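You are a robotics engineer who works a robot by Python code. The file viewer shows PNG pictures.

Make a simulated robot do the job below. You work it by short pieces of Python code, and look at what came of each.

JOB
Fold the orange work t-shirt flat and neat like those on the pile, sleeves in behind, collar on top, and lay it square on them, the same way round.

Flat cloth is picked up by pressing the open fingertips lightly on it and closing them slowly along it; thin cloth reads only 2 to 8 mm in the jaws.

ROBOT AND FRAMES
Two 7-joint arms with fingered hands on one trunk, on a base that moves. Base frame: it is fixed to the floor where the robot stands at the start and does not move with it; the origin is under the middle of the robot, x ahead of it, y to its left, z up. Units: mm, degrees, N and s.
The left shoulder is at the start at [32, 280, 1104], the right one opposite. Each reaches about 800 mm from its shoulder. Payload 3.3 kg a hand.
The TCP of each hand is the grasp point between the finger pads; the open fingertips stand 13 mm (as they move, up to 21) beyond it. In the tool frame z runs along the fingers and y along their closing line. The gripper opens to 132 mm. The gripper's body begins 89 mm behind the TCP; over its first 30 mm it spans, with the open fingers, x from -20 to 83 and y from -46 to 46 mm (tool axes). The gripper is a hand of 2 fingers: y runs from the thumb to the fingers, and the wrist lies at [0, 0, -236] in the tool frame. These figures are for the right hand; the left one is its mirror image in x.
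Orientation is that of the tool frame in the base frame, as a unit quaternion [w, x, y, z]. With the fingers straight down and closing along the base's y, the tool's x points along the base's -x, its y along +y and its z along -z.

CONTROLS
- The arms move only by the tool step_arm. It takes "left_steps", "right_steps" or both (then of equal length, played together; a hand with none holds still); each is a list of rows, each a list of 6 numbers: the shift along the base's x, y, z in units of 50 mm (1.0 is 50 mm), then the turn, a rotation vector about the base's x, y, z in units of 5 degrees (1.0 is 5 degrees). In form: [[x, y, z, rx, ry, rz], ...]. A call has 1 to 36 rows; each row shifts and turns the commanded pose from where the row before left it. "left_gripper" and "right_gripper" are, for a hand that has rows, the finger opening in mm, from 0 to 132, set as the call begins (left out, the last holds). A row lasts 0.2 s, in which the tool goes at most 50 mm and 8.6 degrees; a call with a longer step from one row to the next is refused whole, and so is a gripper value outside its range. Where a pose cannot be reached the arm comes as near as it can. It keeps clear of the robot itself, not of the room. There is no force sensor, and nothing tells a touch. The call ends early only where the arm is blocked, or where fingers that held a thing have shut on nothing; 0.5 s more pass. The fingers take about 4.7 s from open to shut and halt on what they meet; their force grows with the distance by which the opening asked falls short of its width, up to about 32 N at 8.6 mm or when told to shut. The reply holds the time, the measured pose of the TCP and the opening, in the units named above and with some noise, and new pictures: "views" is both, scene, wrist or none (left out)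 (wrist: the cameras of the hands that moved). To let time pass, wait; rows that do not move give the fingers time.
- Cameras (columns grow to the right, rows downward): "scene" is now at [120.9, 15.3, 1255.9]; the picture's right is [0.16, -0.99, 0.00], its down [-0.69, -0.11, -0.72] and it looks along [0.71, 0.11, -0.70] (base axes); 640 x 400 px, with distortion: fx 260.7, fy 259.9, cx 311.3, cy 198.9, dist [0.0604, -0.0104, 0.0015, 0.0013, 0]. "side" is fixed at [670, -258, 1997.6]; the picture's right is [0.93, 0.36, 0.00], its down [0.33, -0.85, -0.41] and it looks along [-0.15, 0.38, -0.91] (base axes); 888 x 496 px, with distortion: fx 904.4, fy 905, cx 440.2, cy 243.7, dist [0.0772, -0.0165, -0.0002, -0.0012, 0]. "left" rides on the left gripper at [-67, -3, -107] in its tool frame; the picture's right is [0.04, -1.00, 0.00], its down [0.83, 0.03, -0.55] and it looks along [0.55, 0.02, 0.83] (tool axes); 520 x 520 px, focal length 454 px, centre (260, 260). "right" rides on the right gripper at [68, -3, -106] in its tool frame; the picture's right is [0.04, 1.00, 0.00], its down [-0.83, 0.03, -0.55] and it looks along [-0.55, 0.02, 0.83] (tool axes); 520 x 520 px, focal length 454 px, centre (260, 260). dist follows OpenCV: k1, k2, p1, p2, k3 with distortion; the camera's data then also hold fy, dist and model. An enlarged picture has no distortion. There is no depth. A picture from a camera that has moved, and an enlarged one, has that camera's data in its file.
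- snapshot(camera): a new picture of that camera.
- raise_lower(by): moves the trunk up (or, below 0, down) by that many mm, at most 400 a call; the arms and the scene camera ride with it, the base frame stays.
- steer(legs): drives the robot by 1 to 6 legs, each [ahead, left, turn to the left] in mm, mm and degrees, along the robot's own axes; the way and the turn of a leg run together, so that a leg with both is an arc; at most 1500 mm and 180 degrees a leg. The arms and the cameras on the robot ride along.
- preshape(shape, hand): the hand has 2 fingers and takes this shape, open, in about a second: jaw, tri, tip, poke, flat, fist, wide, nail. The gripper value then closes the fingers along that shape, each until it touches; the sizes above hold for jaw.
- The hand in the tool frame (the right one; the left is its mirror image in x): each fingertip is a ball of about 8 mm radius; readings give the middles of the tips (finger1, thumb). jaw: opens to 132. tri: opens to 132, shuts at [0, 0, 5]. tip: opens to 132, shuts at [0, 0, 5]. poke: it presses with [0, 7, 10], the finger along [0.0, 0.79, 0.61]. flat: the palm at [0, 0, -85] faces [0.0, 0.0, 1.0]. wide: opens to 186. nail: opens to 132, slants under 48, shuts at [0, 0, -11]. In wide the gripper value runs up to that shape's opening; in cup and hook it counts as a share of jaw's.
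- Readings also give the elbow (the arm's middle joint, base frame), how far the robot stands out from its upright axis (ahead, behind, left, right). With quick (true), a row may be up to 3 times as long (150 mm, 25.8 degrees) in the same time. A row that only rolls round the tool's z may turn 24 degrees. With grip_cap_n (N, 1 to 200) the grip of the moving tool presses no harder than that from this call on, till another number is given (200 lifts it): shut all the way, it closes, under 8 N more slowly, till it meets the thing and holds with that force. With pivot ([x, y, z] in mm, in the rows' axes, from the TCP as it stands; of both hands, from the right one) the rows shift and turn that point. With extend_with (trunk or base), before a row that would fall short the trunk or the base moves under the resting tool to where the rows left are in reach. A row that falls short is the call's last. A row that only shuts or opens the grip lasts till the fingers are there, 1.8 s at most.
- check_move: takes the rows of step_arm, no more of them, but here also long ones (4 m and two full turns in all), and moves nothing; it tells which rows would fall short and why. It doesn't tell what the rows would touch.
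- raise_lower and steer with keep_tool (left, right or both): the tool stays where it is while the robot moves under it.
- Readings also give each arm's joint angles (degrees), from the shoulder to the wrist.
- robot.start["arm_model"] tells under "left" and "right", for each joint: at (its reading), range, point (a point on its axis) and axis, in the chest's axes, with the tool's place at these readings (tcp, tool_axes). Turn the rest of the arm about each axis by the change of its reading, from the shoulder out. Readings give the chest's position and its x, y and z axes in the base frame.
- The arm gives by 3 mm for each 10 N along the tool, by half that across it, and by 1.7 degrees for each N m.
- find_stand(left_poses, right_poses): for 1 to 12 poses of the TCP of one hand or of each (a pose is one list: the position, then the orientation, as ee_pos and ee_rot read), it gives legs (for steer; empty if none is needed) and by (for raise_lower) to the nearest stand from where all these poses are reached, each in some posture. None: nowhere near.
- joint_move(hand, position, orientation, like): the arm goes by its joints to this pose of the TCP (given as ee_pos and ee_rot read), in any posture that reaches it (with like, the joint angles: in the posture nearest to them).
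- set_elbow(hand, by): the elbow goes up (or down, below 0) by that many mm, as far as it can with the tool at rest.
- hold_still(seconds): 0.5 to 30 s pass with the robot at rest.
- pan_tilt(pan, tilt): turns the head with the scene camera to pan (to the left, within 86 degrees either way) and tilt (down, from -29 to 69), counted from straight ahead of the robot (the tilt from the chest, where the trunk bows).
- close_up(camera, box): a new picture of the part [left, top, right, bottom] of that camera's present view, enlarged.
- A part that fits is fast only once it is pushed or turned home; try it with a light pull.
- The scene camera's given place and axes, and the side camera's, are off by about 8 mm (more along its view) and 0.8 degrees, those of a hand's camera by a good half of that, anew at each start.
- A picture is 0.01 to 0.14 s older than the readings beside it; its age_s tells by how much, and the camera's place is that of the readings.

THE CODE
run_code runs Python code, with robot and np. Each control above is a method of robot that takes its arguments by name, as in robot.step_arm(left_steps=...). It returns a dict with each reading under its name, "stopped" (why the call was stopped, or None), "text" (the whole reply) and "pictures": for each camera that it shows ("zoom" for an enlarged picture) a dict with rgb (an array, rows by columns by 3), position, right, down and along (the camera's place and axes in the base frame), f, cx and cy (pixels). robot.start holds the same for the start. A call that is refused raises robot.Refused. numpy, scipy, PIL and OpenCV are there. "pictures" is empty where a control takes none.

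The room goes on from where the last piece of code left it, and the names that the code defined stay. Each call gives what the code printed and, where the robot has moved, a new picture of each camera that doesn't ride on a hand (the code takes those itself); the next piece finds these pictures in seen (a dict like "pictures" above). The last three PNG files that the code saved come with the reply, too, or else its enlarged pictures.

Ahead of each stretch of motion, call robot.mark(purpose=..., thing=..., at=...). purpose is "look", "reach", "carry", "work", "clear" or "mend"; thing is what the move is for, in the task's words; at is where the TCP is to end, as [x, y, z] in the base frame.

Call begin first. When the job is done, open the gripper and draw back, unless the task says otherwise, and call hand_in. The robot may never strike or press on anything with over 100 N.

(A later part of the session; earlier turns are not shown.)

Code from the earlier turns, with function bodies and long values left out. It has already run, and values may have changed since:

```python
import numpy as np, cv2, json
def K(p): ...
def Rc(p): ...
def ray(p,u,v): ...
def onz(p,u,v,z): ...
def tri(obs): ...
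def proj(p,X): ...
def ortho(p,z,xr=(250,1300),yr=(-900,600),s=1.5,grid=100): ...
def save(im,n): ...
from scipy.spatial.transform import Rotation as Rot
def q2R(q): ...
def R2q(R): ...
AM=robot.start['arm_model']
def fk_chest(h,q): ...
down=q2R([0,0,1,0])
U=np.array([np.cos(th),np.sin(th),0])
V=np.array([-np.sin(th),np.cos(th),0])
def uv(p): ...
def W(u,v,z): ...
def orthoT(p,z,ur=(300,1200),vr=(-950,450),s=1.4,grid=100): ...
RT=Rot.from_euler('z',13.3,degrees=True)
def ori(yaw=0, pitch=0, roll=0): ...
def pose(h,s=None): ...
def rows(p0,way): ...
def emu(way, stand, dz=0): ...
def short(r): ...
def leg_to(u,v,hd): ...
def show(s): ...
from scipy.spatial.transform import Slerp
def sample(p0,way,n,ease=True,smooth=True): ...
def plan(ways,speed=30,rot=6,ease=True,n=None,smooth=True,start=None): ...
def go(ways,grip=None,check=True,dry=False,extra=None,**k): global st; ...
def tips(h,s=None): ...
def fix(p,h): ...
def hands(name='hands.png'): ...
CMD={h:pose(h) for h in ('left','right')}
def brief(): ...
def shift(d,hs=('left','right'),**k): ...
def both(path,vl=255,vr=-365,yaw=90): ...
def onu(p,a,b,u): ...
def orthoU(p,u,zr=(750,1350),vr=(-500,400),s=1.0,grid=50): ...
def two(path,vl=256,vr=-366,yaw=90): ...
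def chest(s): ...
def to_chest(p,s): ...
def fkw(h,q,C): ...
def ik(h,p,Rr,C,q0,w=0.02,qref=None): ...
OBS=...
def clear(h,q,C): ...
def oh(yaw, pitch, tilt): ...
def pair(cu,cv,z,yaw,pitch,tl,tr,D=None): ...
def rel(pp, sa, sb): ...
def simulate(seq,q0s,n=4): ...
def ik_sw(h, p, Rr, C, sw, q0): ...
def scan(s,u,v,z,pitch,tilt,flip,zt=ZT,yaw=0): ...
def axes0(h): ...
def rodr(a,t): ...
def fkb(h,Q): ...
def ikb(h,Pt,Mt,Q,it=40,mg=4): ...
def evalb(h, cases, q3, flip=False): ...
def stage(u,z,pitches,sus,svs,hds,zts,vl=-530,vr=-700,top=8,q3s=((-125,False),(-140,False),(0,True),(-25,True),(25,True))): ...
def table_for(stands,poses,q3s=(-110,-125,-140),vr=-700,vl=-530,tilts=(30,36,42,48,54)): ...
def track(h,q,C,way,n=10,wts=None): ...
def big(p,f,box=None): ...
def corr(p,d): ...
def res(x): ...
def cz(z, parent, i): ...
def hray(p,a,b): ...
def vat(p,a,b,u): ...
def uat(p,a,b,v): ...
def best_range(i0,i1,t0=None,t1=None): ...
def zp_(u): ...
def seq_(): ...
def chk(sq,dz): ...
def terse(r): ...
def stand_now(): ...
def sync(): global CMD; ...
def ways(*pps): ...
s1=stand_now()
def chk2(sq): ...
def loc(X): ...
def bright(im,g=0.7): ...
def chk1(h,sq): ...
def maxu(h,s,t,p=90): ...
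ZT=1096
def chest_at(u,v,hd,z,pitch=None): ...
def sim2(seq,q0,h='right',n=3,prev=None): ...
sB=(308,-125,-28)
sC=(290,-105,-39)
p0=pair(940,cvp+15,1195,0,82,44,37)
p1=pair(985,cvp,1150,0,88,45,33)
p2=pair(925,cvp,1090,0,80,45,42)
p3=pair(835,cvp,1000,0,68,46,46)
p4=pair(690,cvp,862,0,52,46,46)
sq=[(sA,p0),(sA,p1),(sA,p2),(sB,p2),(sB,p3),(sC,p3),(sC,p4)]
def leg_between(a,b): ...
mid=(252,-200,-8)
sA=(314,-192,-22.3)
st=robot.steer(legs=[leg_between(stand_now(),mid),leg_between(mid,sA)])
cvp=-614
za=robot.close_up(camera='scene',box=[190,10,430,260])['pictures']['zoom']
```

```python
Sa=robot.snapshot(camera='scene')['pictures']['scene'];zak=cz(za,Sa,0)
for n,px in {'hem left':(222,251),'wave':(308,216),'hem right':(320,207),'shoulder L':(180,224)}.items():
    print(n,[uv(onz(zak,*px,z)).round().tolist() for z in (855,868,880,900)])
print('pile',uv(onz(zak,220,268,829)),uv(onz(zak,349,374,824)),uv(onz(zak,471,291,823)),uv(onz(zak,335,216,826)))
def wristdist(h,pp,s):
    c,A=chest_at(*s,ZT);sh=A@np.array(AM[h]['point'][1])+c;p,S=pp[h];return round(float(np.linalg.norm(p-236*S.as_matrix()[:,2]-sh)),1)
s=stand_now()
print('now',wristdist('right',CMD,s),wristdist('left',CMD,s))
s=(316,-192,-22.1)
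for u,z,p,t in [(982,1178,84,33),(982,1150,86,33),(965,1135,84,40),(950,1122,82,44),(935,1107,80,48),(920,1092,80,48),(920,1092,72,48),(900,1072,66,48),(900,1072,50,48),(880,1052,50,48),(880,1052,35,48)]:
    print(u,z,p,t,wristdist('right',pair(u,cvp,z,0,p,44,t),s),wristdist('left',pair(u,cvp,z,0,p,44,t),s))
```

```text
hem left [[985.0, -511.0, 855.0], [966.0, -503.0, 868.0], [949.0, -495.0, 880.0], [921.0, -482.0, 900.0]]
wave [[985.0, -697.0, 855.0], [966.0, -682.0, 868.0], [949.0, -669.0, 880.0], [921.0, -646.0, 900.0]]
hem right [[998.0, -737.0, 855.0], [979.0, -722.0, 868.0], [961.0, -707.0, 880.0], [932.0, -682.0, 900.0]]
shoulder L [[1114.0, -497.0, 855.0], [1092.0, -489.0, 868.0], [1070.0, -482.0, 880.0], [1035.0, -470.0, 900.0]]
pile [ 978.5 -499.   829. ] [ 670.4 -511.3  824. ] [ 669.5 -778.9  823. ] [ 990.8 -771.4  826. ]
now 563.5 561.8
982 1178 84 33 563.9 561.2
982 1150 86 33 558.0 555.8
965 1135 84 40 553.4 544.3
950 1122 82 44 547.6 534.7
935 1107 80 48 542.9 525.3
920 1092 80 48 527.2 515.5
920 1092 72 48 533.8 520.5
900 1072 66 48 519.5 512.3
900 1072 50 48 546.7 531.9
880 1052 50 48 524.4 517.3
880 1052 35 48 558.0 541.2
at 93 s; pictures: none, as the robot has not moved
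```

```python
import inspect
def evalb(h,cases,q3):
    cs=np.array(cases,float);N=len(cs)
    Rz=Rot.from_euler('z',(13.3+cs[:,2])[:,None],degrees=True);A=(Rz*Rot.from_euler('y',3.85,degrees=True)).as_matrix()
    c=cs[:,:1]*U+cs[:,1:2]*V+cs[:,3:4]*np.array([0,0,1])+Rz.apply([22,1,-3])
    S=RT*Rot.from_euler('y',-cs[:,7:8],degrees=True)*Rot.from_euler('x',-cs[:,8:9],degrees=True)*Rot.from_euler('z',90,degrees=True)*down
    Pw=cs[:,4:5]*U+cs[:,5:6]*V+cs[:,6:7]*np.array([0,0,1])
    Q=np.tile([105,5,q3,55,-30,-35,-60],(N,1)).astype(float)
    Q,e,P,p,M=ikb(h,np.einsum('nji,nj->ni',A,Pw-c),A.transpose(0,2,1)@S.as_matrix(),Q,it=26)
    pts=np.concatenate([P,(p-M[:,:,2]*100)[:,None]],1);pts=np.einsum('nij,nkj->nki',A,pts)+c[:,None];pts=np.stack([pts@U,pts@V,pts[...,2]],-1)
    cl=np.full(N,1e9);tt=np.linspace(0,1,12)[None,:,None]
    for i,j,r in [(1,3,58),(3,4,55),(4,5,52)]:
        X=pts[:,i,None]+tt*(pts[:,j,None]-pts[:,i,None])
        for n in ('post','board'):
            lo,hi=map(np.array,OBS[n]);cl=np.minimum(cl,np.linalg.norm(np.maximum(np.maximum(lo-X,X-hi),0),axis=2).min(1)-r)
    return Q,e,cl,pts
us=[950,920,890,860,830,800,765,730,690];zof=lambda u:862+(u-690)
stands=[(316,-192,-22.1,1096)]+[(su,sv,hd,1096) for su in (310,280,250,220,190) for sv in (-180,-150,-120,-90,-60) for hd in (-24,-28,-32,-37,-42)]
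ro=[(p,t) for p in (25,35,45,55,68) for t in (40,46,52)]
csL=[s+(u,-527,zof(u),np.interp(u,[690,980],[48,84]),46) for s in stands for u in us]
QL,eL,_,_=evalb('left',csL,-100);okL=((eL<2)&(QL[:,3]>24)&(QL[:,1]>-15)).reshape(len(stands),len(us))
csR=[s+(u,-701,zof(u))+o for s in stands for u in us for o in ro];CL=None
for q3 in (-92,-115):
    Q,e,cl,pts=evalb('right',csR,q3);cl[(e>2)|(Q[:,3]<20)|(Q[:,1]<-15)]=-99
    CL=cl if CL is None else np.where((cl>-99)&(CL>-99),np.minimum(CL,cl),np.where(CL>-99,CL,-99))
CL=CL.reshape(len(stands),len(us),len(ro));CL[~okL]=-99
CL[:,-1,[i for i,o in enumerate(ro) if o[0]<45]]=-99
for i,u in enumerate(us): print(u,[(ro[k],int(CL[0,i,k])) for k in np.argsort(-CL[0,i])[:3]])
def br(i0,i1,t0=None,t1=None,only=None):
    M=CL[:,i0:i1+1].max(2)
    if t0 is not None: M[:,0]=CL[:,i0,t0]
    if t1 is not None: M[:,-1]=CL[:,i1,t1]
    m=M.min(1);k=np.argmax(m) if only is None else only;return int(m[k]),stands[k][:3]
out=[];n=len(us)-1
for i in range(0,n):
    for t in range(len(ro)):
        a=br(0,i,None,t,0);b=br(i,n,t);out.append((min(a[0],b[0]),us[i],ro[t],a,b))
for o in sorted(out,reverse=True)[:3]: print(o)
out=[]
for i in range(0,n):
  for t in range(len(ro)):
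    a=br(0,i,None,t,0)
    if a[0]<0: continue
    for j in range(i+1,n):
      for t2 in range(len(ro)):
        b=br(i,j,t,t2);c=br(j,n,t2);out.append((min(a[0],b[0],c[0]),a[0]+b[0]+c[0],us[i],ro[t],us[j],ro[t2],a,b,c))
for o in sorted(out,reverse=True)[:8]: print(o)
```

```text
950 [((25, 40), -99), ((25, 46), -99), ((25, 52), -99)]
920 [((68, 52), 71), ((68, 46), 26), ((68, 40), -5)]
890 [((55, 52), 69), ((55, 46), 32), ((68, 52), 18)]
860 [((45, 52), 61), ((45, 46), 30), ((55, 52), 22)]
830 [((68, 46), -51), ((68, 40), -55), ((55, 40), -55)]
800 [((68, 40), -55), ((25, 40), -99), ((25, 52), -99)]
765 [((25, 40), -99), ((25, 46), -99), ((25, 52), -99)]
730 [((25, 40), -99), ((25, 46), -99), ((25, 52), -99)]
690 [((68, 52), -45), ((68, 46), -45), ((68, 40), -48)]
(-99, 950, (68, 52), (-99, (316, -192, -22.1)), (-99, (316, -192, -22.1)))
(-99, 950, (68, 46), (-99, (316, -192, -22.1)), (-99, (316, -192, -22.1)))
(-99, 950, (68, 40), (-99, (316, -192, -22.1)), (-99, (316, -192, -22.1)))
at 93 s; pictures: none, as the robot has not moved
```

```python
us=[920,890,860,830,800,765,730,690]
csL=[s+(u,-527,zof(u),np.interp(u,[690,980],[48,84]),46) for s in stands for u in us];okL=False
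for q3 in (-75,-100):
    QL,eL,_,_=evalb('left',csL,q3);okL=okL|((eL<2)&(QL[:,3]>24)&(QL[:,1]>-14)).reshape(len(stands),len(us))
csR=[s+(u,-701,zof(u))+o for s in stands for u in us for o in ro];CL=None
for q3 in (-90,-112):
    Q,e,cl,pts=evalb('right',csR,q3);cl[(e>2)|(Q[:,3]<20)|(Q[:,1]<-15)]=-99
    CL=cl if CL is None else np.where((cl>-99)&(CL>-99),np.minimum(CL,cl),np.where(CL>-99,CL,-99))
CL=CL.reshape(len(stands),len(us),len(ro));CL[~okL]=-99
CL[:,-1,[i for i,o in enumerate(ro) if o[0]<45]]=-99
for i,u in enumerate(us): print(u,okL[0,i],[(ro[k],int(CL[0,i,k])) for k in np.argsort(-CL[0,i])[:4]])
out=[];n=len(us)-1
for i in range(0,n):
    for t in range(len(ro)):
        a=br(0,i,None,t,0);b=br(i,n,t);out.append((min(a[0],b[0]),us[i],ro[t],a,b))
for o in sorted(out,reverse=True)[:3]: print(o)
out=[]
for i in range(0,n):
  for t in range(len(ro)):
    a=br(0,i,None,t,0)
    if a[0]<0: continue
    for j in range(i+1,n):
      for t2 in range(len(ro)):
        b=br(i,j,t,t2);c=br(j,n,t2);out.append((min(a[0],b[0],c[0]),a[0]+b[0]+c[0],us[i],ro[t],us[j],ro[t2],a,b,c))
for o in sorted(out,reverse=True)[:8]: print(o)
```

```text
920 True [((68, 52), 65), ((68, 46), 23), ((68, 40), -7), ((25, 40), -99)]
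890 True [((55, 52), 65), ((55, 46), 29), ((68, 52), 14), ((55, 40), 1)]
860 True [((45, 52), 58), ((45, 46), 28), ((55, 52), 20), ((45, 40), 3)]
830 True [((68, 46), -53), ((55, 40), -56), ((68, 40), -58), ((25, 40), -99)]
800 True [((68, 40), -55), ((25, 40), -99), ((25, 52), -99), ((25, 46), -99)]
765 True [((25, 40), -99), ((25, 46), -99), ((25, 52), -99), ((35, 40), -99)]
730 True [((68, 46), -55), ((68, 52), -55), ((25, 40), -99), ((25, 46), -99)]
690 True [((68, 52), -45), ((68, 46), -47), ((68, 40), -49), ((25, 40), -99)]
(-9, 860, (68, 52), (-9, (316, -192, -22.1)), (14, (310, -120, -32)))
(-15, 890, (68, 46), (-15, (316, -192, -22.1)), (-15, (280, -150, -24)))
(-15, 860, (55, 46), (-7, (316, -192, -22.1)), (-15, (280, -150, -24)))
(20, 90, 860, (55, 52), 765, (45, 52), (20, (316, -192, -22.1)), (21, (310, -120, -28)), (49, (310, -90, -42)))
(20, 90, 860, (55, 52), 765, (35, 52), (20, (316, -192, -22.1)), (44, (310, -120, -28)), (26, (310, -120, -37)))
(20, 84, 860, (55, 52), 765, (35, 46), (20, (316, -192, -22.1)), (27, (310, -120, -28)), (37, (310, -90, -37)))
(20, 81, 860, (55, 52), 800, (55, 52), (20, (316, -192, -22.1)), (24, (310, -120, -28)), (37, (310, -90, -37)))
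(20, 77, 860, (55, 52), 830, (68, 52), (20, (316, -192, -22.1)), (20, (310, -120, -28)), (37, (310, -90, -37)))
(20, 75, 860, (55, 52), 800, (45, 46), (20, (316, -192, -22.1)), (29, (310, -120, -28)), (26, (310, -120, -37)))
(16, 84, 860, (55, 52), 800, (45, 52), (20, (316, -192, -22.1)), (48, (310, -120, -28)), (16, (310, -150, -37)))
(16, 73, 860, (55, 52), 765, (35, 40), (20, (316, -192, -22.1)), (16, (310, -120, -28)), (37, (310, -90, -37)))
at 93 s; pictures: none, as the robot has not moved
```

```python
def pr(u,z,pl,prr,tl,tr,v=None,yaw=0.7):
    v=cvp if v is None else v
    a=pair(u,v,z,yaw,pl,tl,tr);b=pair(u,v,z,yaw,prr,tl,tr);return {'left':a['left'],'right':b['right']}
def report():
    show(st);print('clear',clear('right',st['right_joint angles'],chest(st)))
robot.mark(purpose='carry',thing='lay the folded orange t-shirt on the pile',at=W(690,-532,862).tolist())
st=robot.steer(legs=[leg_between(stand_now(),(315.5,-193,-22.1))]);sync();report()
s=stand_now();cvp=-617
wp=[pr(984,1152,84,84,44,34),pr(972,1134,82,81,44,39),pr(945,1110,80,74,45,46)]
print([wristdist('right',p,s) for p in wp])
```

```text
stopped None t 94.2 stand [ 317.4 -191.7] -22.3 chest [ 337.9 -201.3 1096. ] [0.9854, -0.1562, -0.0679]
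left [ 982.1 -531.3 1177.6] z [ 0.72 -0.69 -0.07] y [-0.11 -0.01 -0.99] open 11.4 tips [[0.4, 22.5, 3.2], [0.3, 3.4, 2.4]] elbow [ 671.2 -138.1 1153. ] q [104.1, -13.8, -75.2, 28.5, -16.6, -23.4, -90.2]
right [ 985.7 -704.4 1178.3] z [ 0.84 -0.54 -0.09] y [-0.1   0.   -0.99] open 5.7 tips [[-0.5, 14.4, 4.1], [-0.3, -3.7, 4.0]] elbow [ 523.8 -518.4 1166. ] q [108.1, -5.7, -94.9, 10.9, -22.4, -24.0, -81.2]
clear {'post': 59, 'board': 63, 'board2': 384, 'table': 258}
[563.4, 560.3, 552.5]
at 94 s; pictures: scene, side
```

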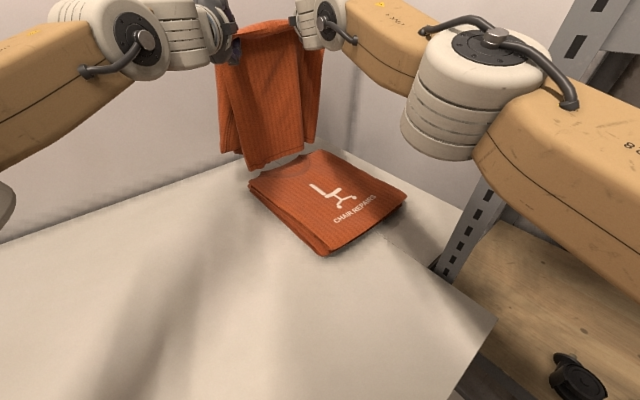

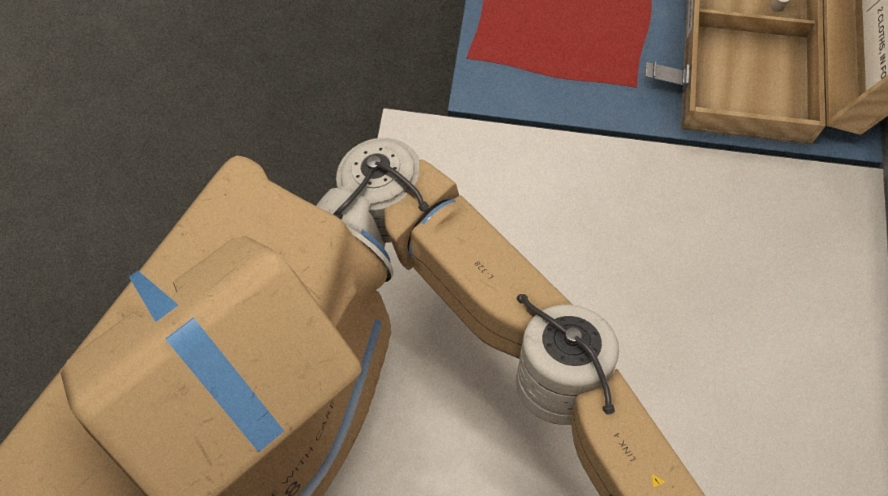

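```python
wp=[pr(984,1146,84,84,44,34),pr(970,1130,82,80,44,39),pr(945,1106,78,73,45,46)]
print([wristdist('right',p,s) for p in wp])
go(ways(*wp),speed=10,rot=2.5);report()
za=robot.close_up(camera='scene',box=[190,10,430,260])['pictures']['zoom'];save(bright(za['rgb']),'a.png')
```

```text
[562.6, 558.7, 553.2]
stopped None t 99.7 stand [ 317.4 -191.7] -22.3 chest [ 337.7 -201.1 1095.9] [0.9854, -0.1562, -0.0676]
left [ 942.4 -528.6 1105.5] z [ 0.7  -0.7  -0.14] y [-0.2  -0.01 -0.98] open 11.4 tips [[0.4, 22.5, 3.2], [0.3, 3.4, 2.4]] elbow [ 704.2 -102.8 1109. ] q [94.9, -4.7, -76.0, 54.6, -16.6, -38.1, -84.2]
right [ 944.  -703.1 1105.7] z [ 0.68 -0.71 -0.2 ] y [-0.28 -0.   -0.96] open 5.7 tips [[-0.5, 14.4, 4.1], [-0.3, -3.7, 4.0]] elbow [ 520.6 -536.1 1159. ] q [106.7, -2.1, -96.0, 29.3, -40.0, -47.4, -70.1]
clear {'post': 41, 'board': 46, 'board2': 384, 'table': 258}
at 100 s; pictures: scene, side, a.png
```

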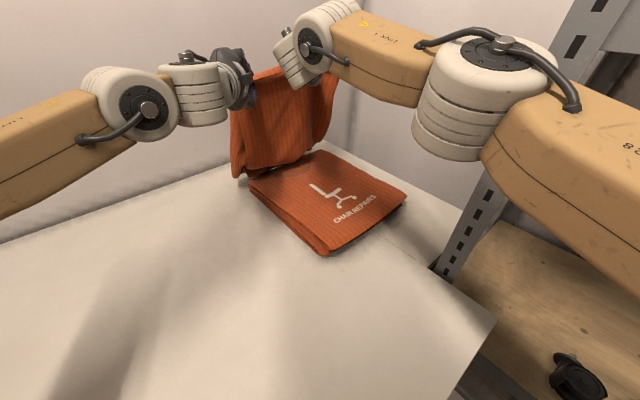

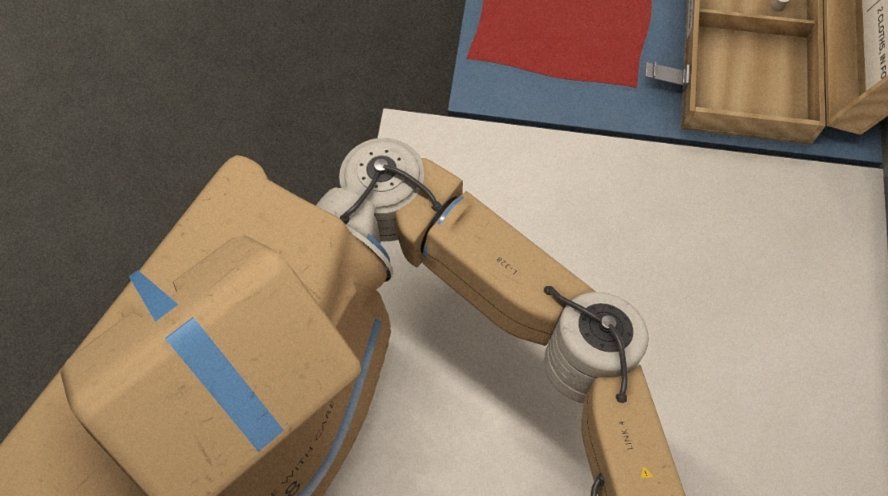

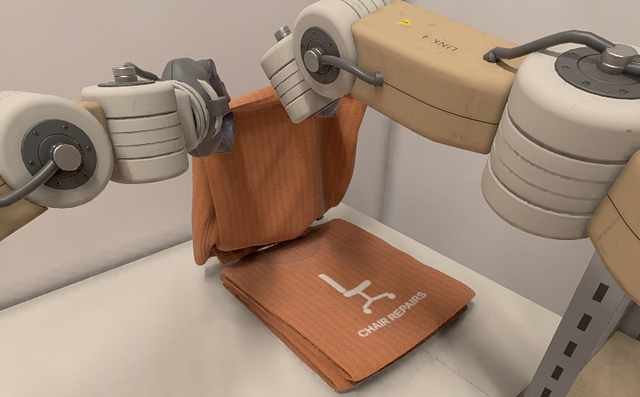

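```python
zb=robot.close_up(camera='scene',box=[220,100,350,200])['pictures']['zoom'];save(bright(zb['rgb']),'b.png')
zl=lambda u:862+(u-687)*0.943
wp=[pr(915,zl(915),73,63,45,49),pr(885,zl(885),68,54,45,51),pr(860,zl(860),64,47,46,52)]
print([wristdist('right',p,s) for p in wp])
sim2([(s,p) for p in wp],st['right_joint angles'])
```

```text
[540.3, 526.6, 514.5]
   (317.4, -191.7, -22.3) [ 916. -704. 1077.] err 0.0 q [106, -5, -93, 23, -47, -48, -76] elb [ 523. -520. 1154.] {'post': 60, 'board': 66, 'table': 260}
   (317.4, -191.7, -22.3) [ 886. -704. 1049.] err 0.0 q [106, -4, -92, 28, -60, -51, -72] elb [ 521. -527. 1155.] {'post': 53, 'board': 59, 'table': 239}
   (317.4, -191.7, -22.3) [ 861. -704. 1025.] err 0.0 q [105, -3, -91, 32, -70, -53, -69] elb [ 520. -533. 1152.] {'post': 46, 'board': 53, 'table': 221}
at 100 s; pictures: b.png
```

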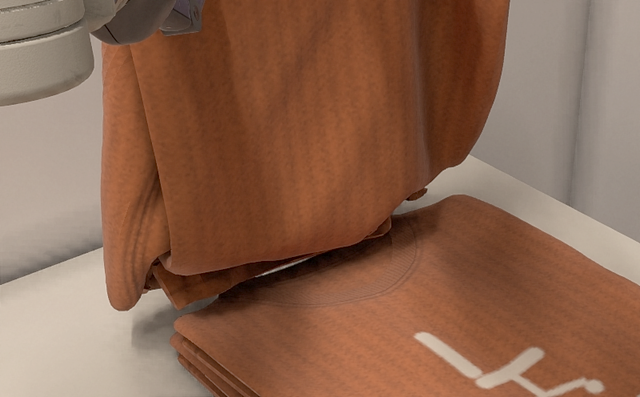

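```python
zb=robot.close_up(camera='scene',box=[232,135,327,195])['pictures']['zoom'];save(bright(cv2.resize(zb['rgb'],None,fx=1.6,fy=1.6,interpolation=cv2.INTER_CUBIC),0.55),'b.png')
Sa=robot.snapshot(camera='scene')['pictures']['scene'];zbk=cz(zb,Sa,0)
Lc7,Rc7=hands()
```

```text
at 100 s; pictures: b.png, hands.png
```

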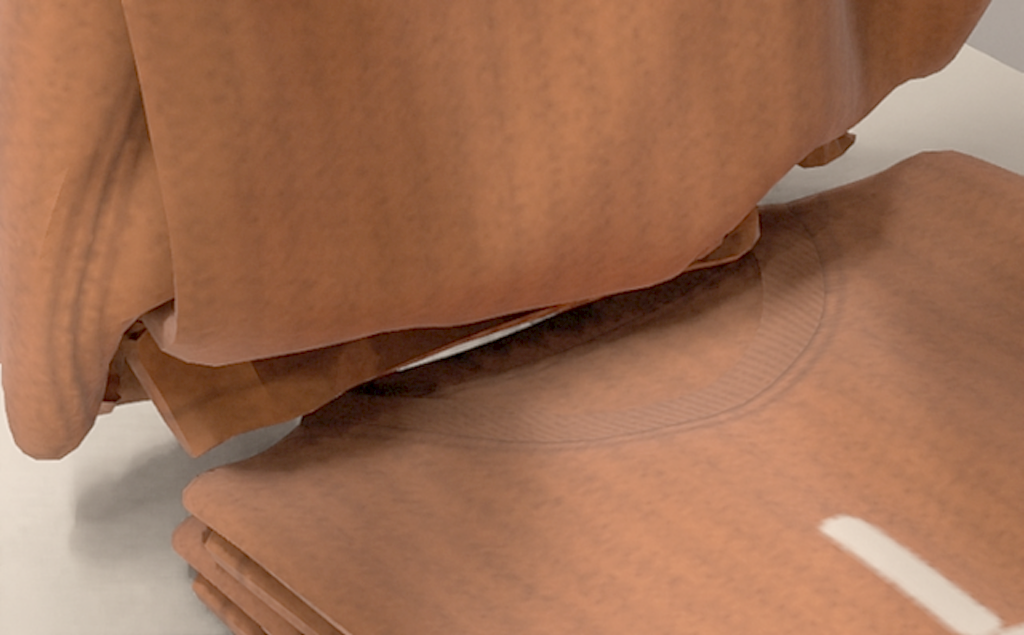

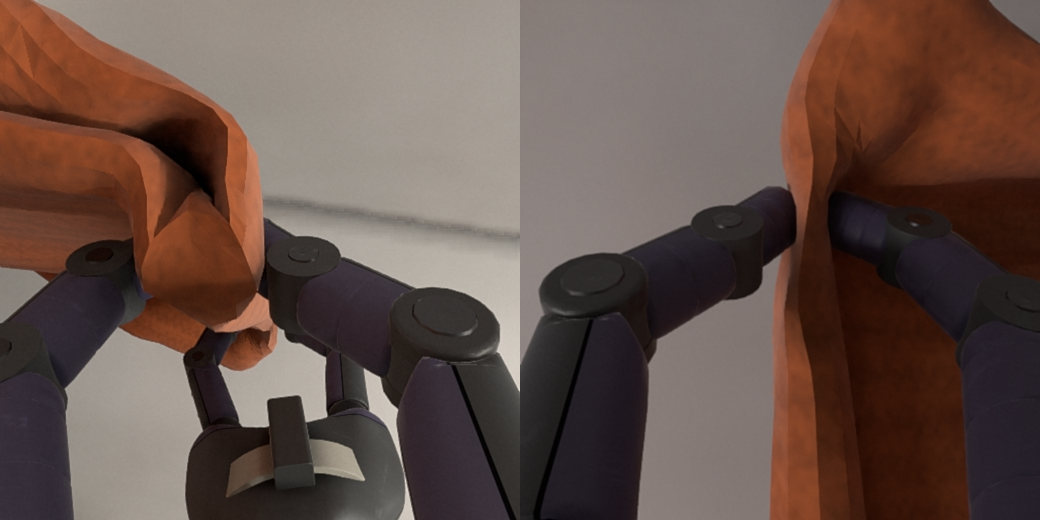

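```python
robot.mark(purpose='mend',thing='straighten the tucked hem of the orange t-shirt',at=W(925,-530,1128).tolist())
wp=[pr(926,1128,70,67,45,47)]
sim2([(s,p) for p in wp],st['right_joint angles'])
go(ways(*wp),speed=8,rot=2.5);report()
def zoomhem(box=(222,120,342,200),name='b.png',g=0.6):
    zb=robot.close_up(camera='scene',box=list(box))['pictures']['zoom'];save(bright(cv2.resize(zb['rgb'],None,fx=1.5,fy=1.5,interpolation=cv2.INTER_CUBIC),g),name);return zb
zb=zoomhem()
```

```text
(317.4, -191.7, -22.3) [ 927. -704. 1128.] err 0.1 q [109, -7, -87, 17, -41, -46, -86] elb [ 521. -511. 1171.] {'post': 69, 'board': 71, 'table': 260}
stopped None t 101.6 stand [ 317.4 -191.7] -22.3 chest [ 337.6 -201.  1095.9] [0.9854, -0.1562, -0.0675]
left [ 923.9 -528.3 1127.9] z [ 0.68 -0.7  -0.23] y [-0.33 -0.01 -0.94] open 11.4 tips [[0.4, 22.5, 3.2], [0.3, 3.4, 2.4]] elbow [ 696.1 -111.1 1129. ] q [97.9, -7.2, -65.5, 52.6, -30.2, -40.5, -78.7]
right [ 925.3 -702.4 1127.8] z [ 0.64 -0.72 -0.27] y [-0.39 -0.   -0.92] open 5.7 tips [[-0.5, 14.4, 4.1], [-0.3, -3.7, 4.0]] elbow [ 518.3 -524.3 1181. ] q [110.8, -4.0, -91.7, 24.9, -49.1, -46.3, -74.4]
clear {'post': 52, 'board': 54, 'board2': 384, 'table': 258}
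at 102 s; pictures: scene, side, b.png
```

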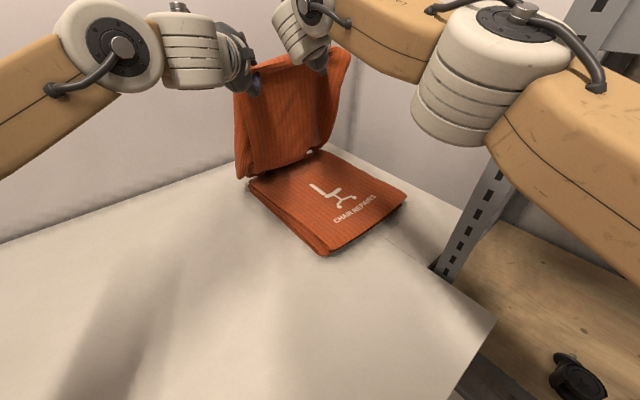

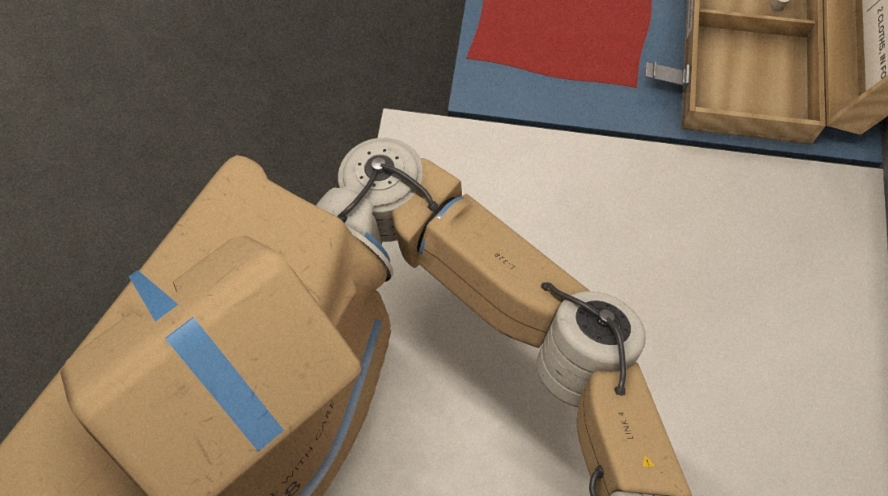

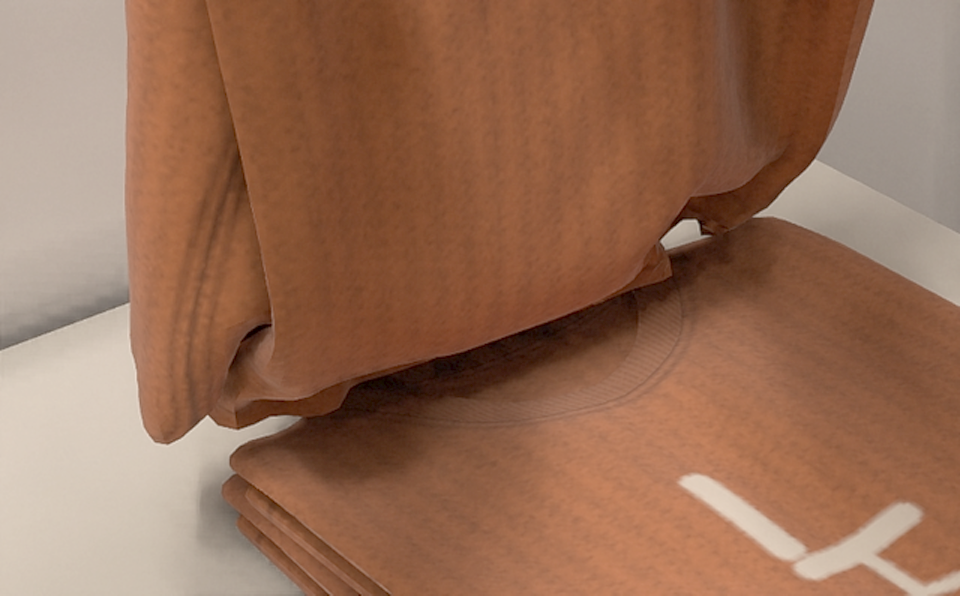

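```python
Sa=robot.snapshot(camera='scene')['pictures']['scene'];zbk=cz(zb,Sa,0)
for n,px in {'hem left corner':(238,428),'hem edge':(340,408),'hem crest R':(672,275),'hem right':(712,234),'bend low L':(300,398),'bend low mid':(520,325),'shoulder':(165,442),'pile corner':(232,460)}.items():
    print(n,[uv(onz(zbk,px[0]/1.5,px[1]/1.5,z)).round().tolist() for z in (805,820,835,850)])
z2_=zoomhem((228,150,288,190),'a.png',0.5);z3_=zoomhem((280,125,340,165),'b.png',0.5)
```

```text
hem left corner [[1027.0, -526.0, 805.0], [1007.0, -517.0, 820.0], [987.0, -508.0, 835.0], [967.0, -499.0, 850.0]]
hem edge [[1013.0, -564.0, 805.0], [993.0, -554.0, 820.0], [974.0, -543.0, 835.0], [954.0, -533.0, 850.0]]
hem crest R [[1006.0, -731.0, 805.0], [987.0, -715.0, 820.0], [967.0, -699.0, 835.0], [948.0, -683.0, 850.0]]
hem right [[1022.0, -768.0, 805.0], [1002.0, -751.0, 820.0], [982.0, -734.0, 835.0], [962.0, -716.0, 850.0]]
bend low L [[1030.0, -556.0, 805.0], [1009.0, -546.0, 820.0], [989.0, -536.0, 835.0], [969.0, -526.0, 850.0]]
bend low mid [[1016.0, -656.0, 805.0], [997.0, -642.0, 820.0], [977.0, -629.0, 835.0], [957.0, -615.0, 850.0]]
shoulder [[1037.0, -499.0, 805.0], [1017.0, -491.0, 820.0], [996.0, -483.0, 835.0], [976.0, -475.0, 850.0]]
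pile corner [[1010.0, -513.0, 805.0], [990.0, -505.0, 820.0], [971.0, -496.0, 835.0], [951.0, -488.0, 850.0]]
at 102 s; pictures: a.png, b.png
```

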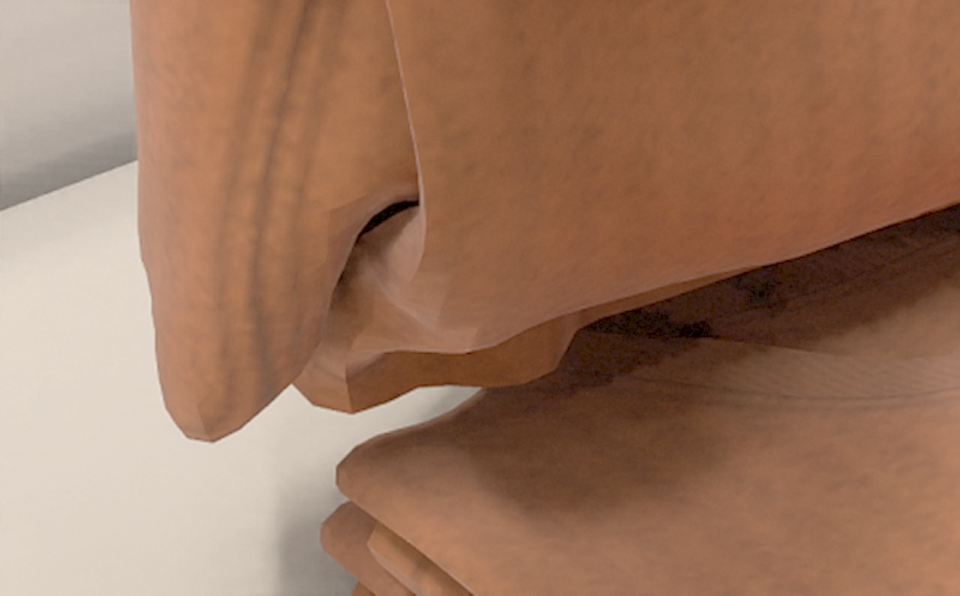

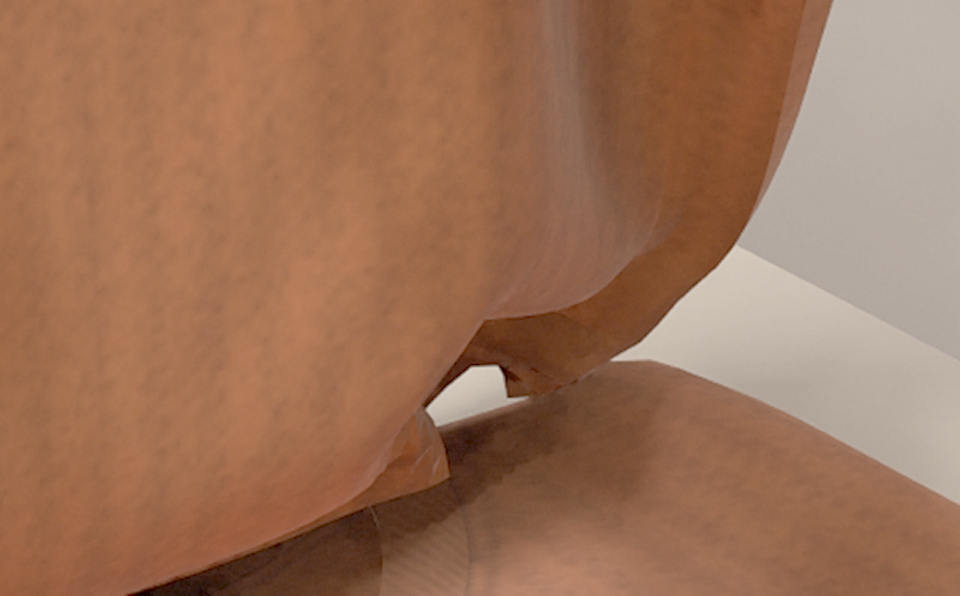

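```python
wp=[pr(882,1113,62,54,45,49)]
sim2([(s,p) for p in wp],st['right_joint angles'])
go(ways(*wp),speed=10,rot=3);report()
zb=zoomhem()
```

```text
(317.4, -191.7, -22.3) [ 883. -704. 1113.] err 0.0 q [113, -6, -89, 20, -61, -46, -80] elb [ 514. -513. 1190.] {'post': 67, 'board': 68, 'table': 260}
stopped None t 103.9 stand [ 317.4 -191.7] -22.3 chest [ 337.3 -201.3 1095.9] [0.9854, -0.1562, -0.0674]
left [ 879.7 -529.  1113.5] z [ 0.64 -0.7  -0.32] y [-0.46 -0.01 -0.89] open 11.4 tips [[0.4, 22.5, 3.2], [0.3, 3.4, 2.4]] elbow [ 694.  -115.8 1122. ] q [95.8, -8.5, -57.8, 59.1, -41.8, -48.2, -69.6]
right [ 879.9 -703.2 1113.2] z [ 0.54 -0.75 -0.38] y [-0.58 -0.01 -0.81] open 5.7 tips [[-0.5, 14.4, 4.1], [0.4, -4.3, 2.9]] elbow [ 509.9 -533.6 1197. ] q [113.8, -1.9, -88.7, 30.6, -68.1, -48.4, -71.3]
clear {'post': 43, 'board': 44, 'board2': 384, 'table': 258}
at 104 s; pictures: scene, side, b.png
```

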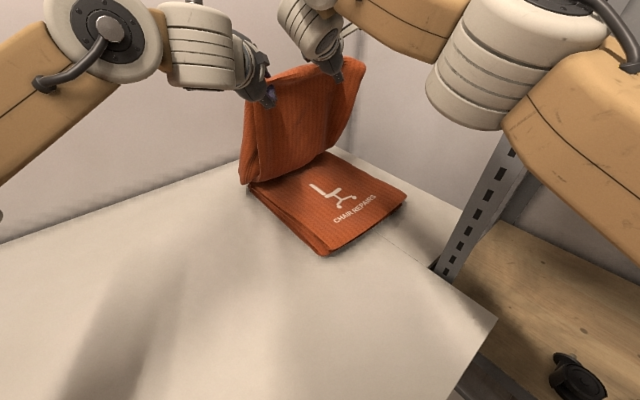

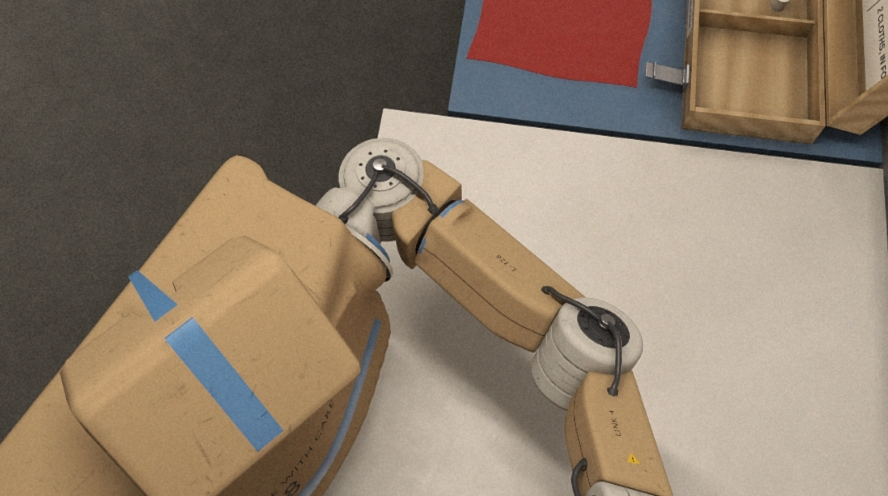

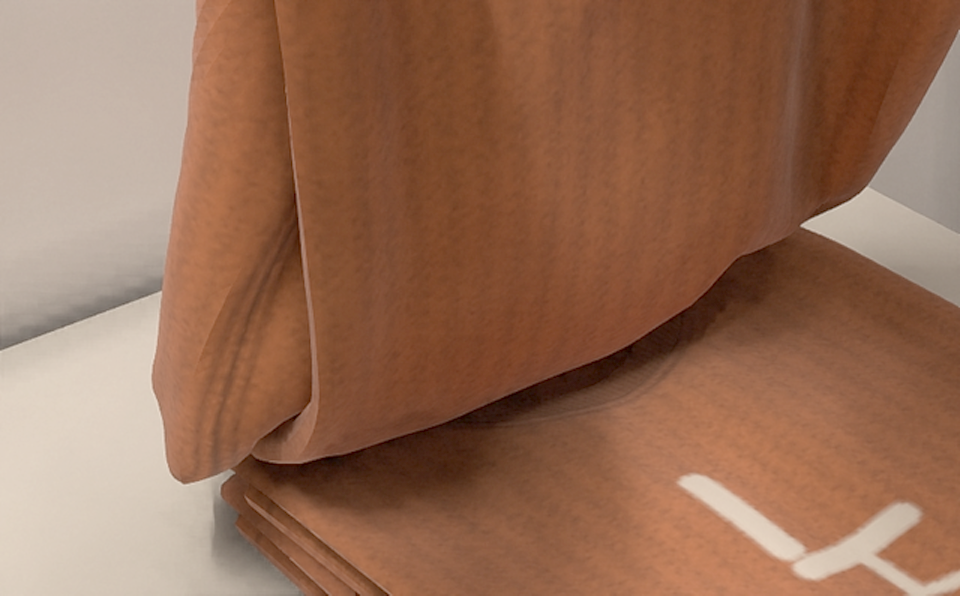

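```python
pa=pr(848,1048,58,48,46,51);sB=(311,-122,-28)
pb=pr(780,965,54,44,46,51);sC=(305,-95,-39);pc=pr(688,862,50,48,46,50)
sq=[(s,pa),(sB,pa),(sB,pb),(sC,pb),(sC,pc)]
sim2(sq,st['right_joint angles']);sim2(sq,st['left_joint angles'],'left');print(chk2(sq))
```

```text
(317.4, -191.7, -22.3) [ 849. -704. 1048.] err 0.0 q [108, 1, -90, 40, -76, -53, -62] elb [ 512. -550. 1168.] {'post': 29, 'board': 32, 'table': 244}
   (311, -122, -28) [ 849. -704. 1048.] err 0.3 q [103, -7, -80, 12, -42, -49, -106] elb [ 486. -462. 1148.] {'post': 54, 'board': 56, 'table': 244}
   (311, -122, -28) [ 781. -704.  965.] err 0.1 q [94, 14, -78, 57, -67, -65, -76] elb [ 444. -559. 1101.] {'post': 24, 'board': 57, 'table': 164}
   (305, -95, -39) [ 781. -704.  965.] err 0.3 q [93, -11, -77, 17, -30, -49, -116] elb [ 424. -448. 1099.] {'post': 52, 'board': 73, 'table': 164}
   (305, -95, -39) [ 689. -704.  862.] err 0.1 q [79, 20, -86, 72, -32, -67, -95] elb [ 322. -564. 1027.] {'post': 41, 'board': 111, 'table': 59}
   (317.4, -191.7, -22.3) [ 847. -530. 1048.] err 0.0 q [88, -7, -61, 67, -39, -50, -66] elb [ 696. -110. 1079.] {'post': 280, 'board': 292, 'table': 220}
   (311, -122, -28) [ 847. -530. 1048.] err 0.0 q [92, -14, -64, 48, -31, -45, -71] elb [ 672. -104. 1099.] {'post': 280, 'board': 292, 'table': 226}
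   (311, -122, -28) [ 779. -530.  965.] err 0.0 q [81, -13, -72, 63, -26, -55, -64] elb [ 671.  -99. 1044.] {'post': 230, 'board': 280, 'table': 159}
   (305, -95, -39) [ 779. -530.  965.] err 0.0 q [79, -2, -69, 70, -29, -63, -61] elb [ 704. -106. 1035.] {'post': 230, 'board': 280, 'table': 159}
   (305, -95, -39) [ 687. -530.  862.] err 0.0 q [72, -8, -86, 72, -16, -68, -53] elb [ 670. -119.  994.] {'post': 171, 'board': 282, 'table': 60}
OK
at 104 s; pictures: scene, side
```

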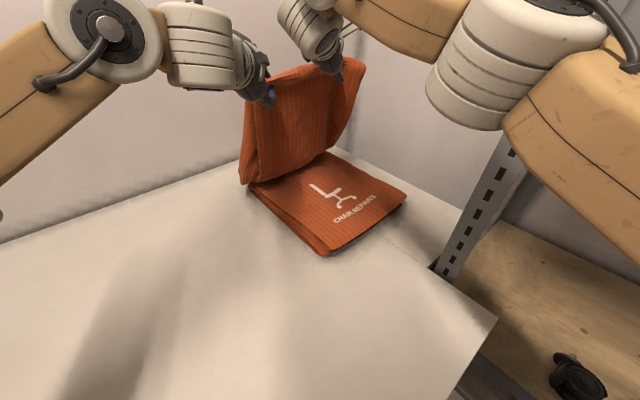

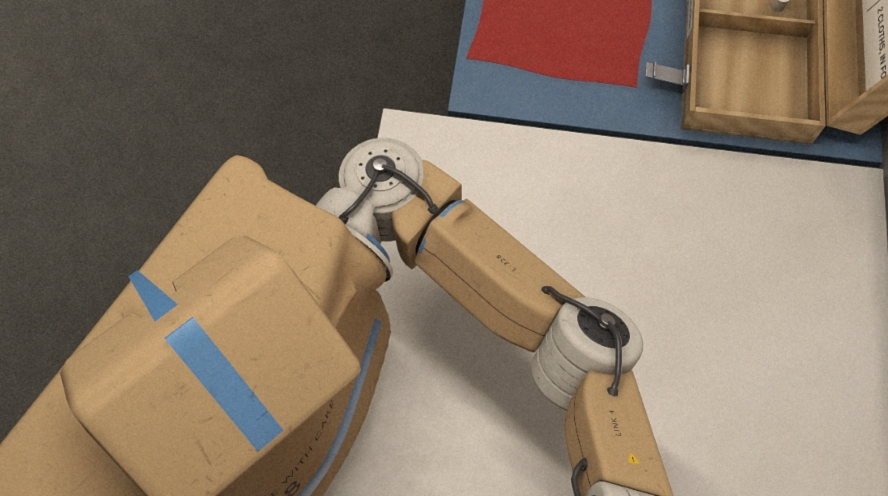

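```python
robot.mark(purpose='carry',thing='lay the folded orange t-shirt on the pile',at=W(688,-530,862).tolist())
pa=pr(850,1050,58,47,46,51.5)
go(ways(pa),speed=14,rot=3);report()
zb=zoomhem((222,110,382,230),'a.png')
if st['stopped'] is None:
    st=robot.steer(legs=[leg_between(stand_now(),(312,-122,-27.5))],keep_tool='both');report();brief()
```

```text
stopped None t 106.2 stand [ 317.4 -191.7] -22.3 chest [ 337.3 -201.2 1096. ] [0.9854, -0.1562, -0.0672]
left [ 847.3 -528.4 1050.6] z [ 0.6  -0.71 -0.36] y [-0.52 -0.01 -0.85] open 11.4 tips [[0.4, 22.5, 3.2], [0.3, 3.4, 2.4]] elbow [ 701.2 -107.2 1079. ] q [87.4, -6.2, -60.9, 70.4, -40.9, -52.9, -64.3]
right [ 847.2 -702.6 1050.3] z [ 0.47 -0.78 -0.42] y [-0.68 -0.01 -0.74] open 6.1 tips [[-0.5, 14.4, 4.1], [0.4, -4.3, 2.9]] elbow [ 512.6 -552.7 1173. ] q [108.7, 1.5, -88.7, 42.2, -81.2, -53.8, -58.8]
clear {'post': 24, 'board': 26, 'board2': 384, 'table': 249}
stopped None t 108.8 stand [ 315.9 -120.2] -27.9 chest [ 330.9 -132.8 1095.9] [0.9672, -0.2447, -0.0676]
left [ 846.9 -528.7 1050.4] z [ 0.6  -0.71 -0.37] y [-0.52 -0.   -0.85] open 11.4 tips [[0.4, 22.5, 3.2], [0.3, 3.4, 2.4]] elbow [ 677.5  -98.5 1099. ] q [91.8, -13.1, -64.3, 51.2, -32.5, -47.2, -69.3]
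right [ 849.1 -703.  1050.1] z [ 0.46 -0.78 -0.43] y [-0.68 -0.   -0.73] open 6.1 tips [[-0.5, 14.4, 4.1], [0.4, -4.3, 2.9]] elbow [ 491.7 -454.3 1158. ] q [106.0, -7.9, -89.0, 12.3, -51.4, -43.2, -93.9]
clear {'post': 115, 'board': 120, 'board2': 419, 'table': 249}
left cmd [ 848.9 -530.  1050. ] is [ 846.9 -528.7 1050.4] open 11.4 tips [[0.4, 22.5, 3.2], [0.3, 3.4, 2.4]] ; right cmd [ 851.1 -704.  1050. ] is [ 849.1 -703.  1050.1] open 6.1 tips [[-0.5, 14.4, 4.1], [0.4, -4.3, 2.9]] None
at 109 s; pictures: scene, side, a.png
```

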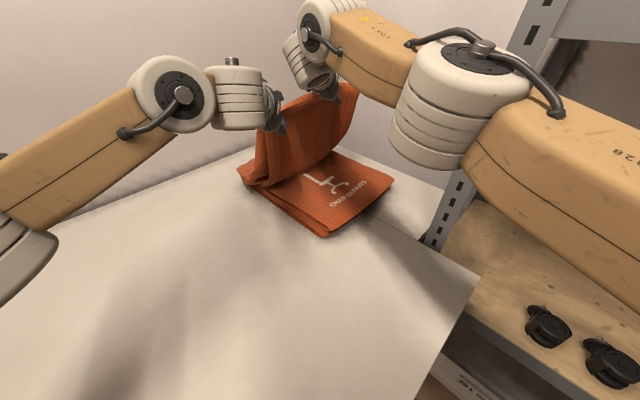

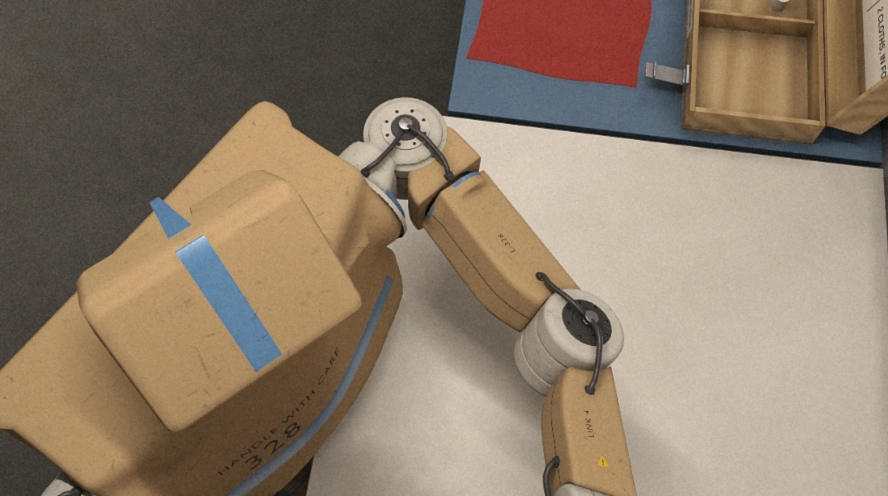

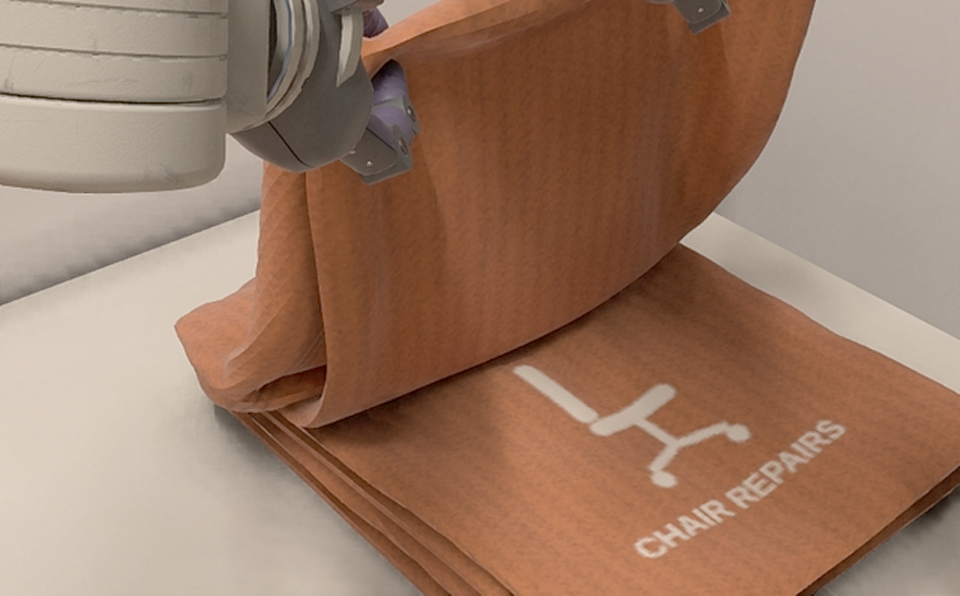

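```python
sync();s=stand_now();cvp=-618;DD=172
pb=pr(782,966,54,43,46,51);sC=(307,-97,-38.5)
sim2([(s,pb),(sC,pb),(sC,pr(688,862,50,48,46,50))],st['right_joint angles'])
go(ways(pb),speed=14,rot=3);report()
zb=zoomhem((222,110,402,245),'a.png')
if st['stopped'] is None:
    st=robot.steer(legs=[leg_between(stand_now(),sC)],keep_tool='both');report();brief()
Lc8,Rc8=hands()
```

```text
(315.9, -120.2, -27.9) [ 783. -704.  966.] err 0.1 q [98, 13, -88, 56, -71, -57, -68] elb [ 453. -551. 1120.] {'post': 30, 'board': 50, 'table': 166}
   (307, -97, -38.5) [ 783. -704.  966.] err 0.3 q [94, -11, -80, 15, -33, -47, -114] elb [ 430. -445. 1103.] {'post': 58, 'board': 72, 'table': 165}
   (307, -97, -38.5) [ 689. -704.  862.] err 0.1 q [81, 21, -88, 73, -36, -67, -89] elb [ 327. -568. 1034.] {'post': 38, 'board': 104, 'table': 59}
stopped None t 112.3 stand [ 316.  -120.3] -27.9 chest [ 330.4 -133.  1095.7] [0.9673, -0.2447, -0.0672]
left [ 781.3 -531.2  966.7] z [ 0.57 -0.71 -0.4 ] y [-0.58 -0.01 -0.81] open 11.4 tips [[-0.4, 22.9, 2.9], [-0.5, 4.5, 2.2]] elbow [ 673.6  -97.6 1047. ] q [81.7, -12.9, -72.4, 64.1, -26.9, -56.3, -62.7]
right [ 780.5 -702.9  965.5] z [ 0.44 -0.77 -0.46] y [-0.73 -0.01 -0.69] open 6.1 tips [[-0.5, 14.4, 4.1], [0.4, -4.3, 2.9]] elbow [ 451.5 -554.7 1127. ] q [99.9, 13.3, -90.4, 59.2, -75.0, -56.4, -60.6]
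clear {'post': 23, 'board': 41, 'board2': 360, 'table': 167}
stopped None t 114.7 stand [303.7 -99. ] -38.0 chest [ 320.1 -112.5 1095.7] [0.9054, -0.4192, -0.0676]
left [ 781.7 -531.7  966.6] z [ 0.57 -0.71 -0.41] y [-0.59 -0.01 -0.81] open 11.4 tips [[-0.4, 22.9, 2.9], [-0.5, 4.5, 2.2]] elbow [ 704.5 -105.9 1037. ] q [79.9, -2.4, -68.3, 71.8, -30.9, -63.3, -59.2]
right [ 784.2 -703.8  966.3] z [ 0.44 -0.77 -0.46] y [-0.73 -0.01 -0.68] open 6.1 tips [[-0.5, 14.4, 4.1], [0.4, -4.3, 2.9]] elbow [ 434.4 -435.6 1112. ] q [97.1, -13.7, -91.4, 12.4, -42.2, -39.7, -99.7]
clear {'post': 109, 'board': 135, 'board2': 363, 'table': 168}
left cmd [ 780.9 -532.   966. ] is [ 781.7 -531.7  966.6] open 11.4 tips [[-0.4, 22.9, 2.9], [-0.5, 4.5, 2.2]] ; right cmd [ 783.1 -704.   966. ] is [ 784.2 -703.8  966.3] open 6.1 tips [[-0.5, 14.4, 4.1], [0.4, -4.3, 2.9]] None
at 115 s; pictures: scene, side, a.png, hands.png
```

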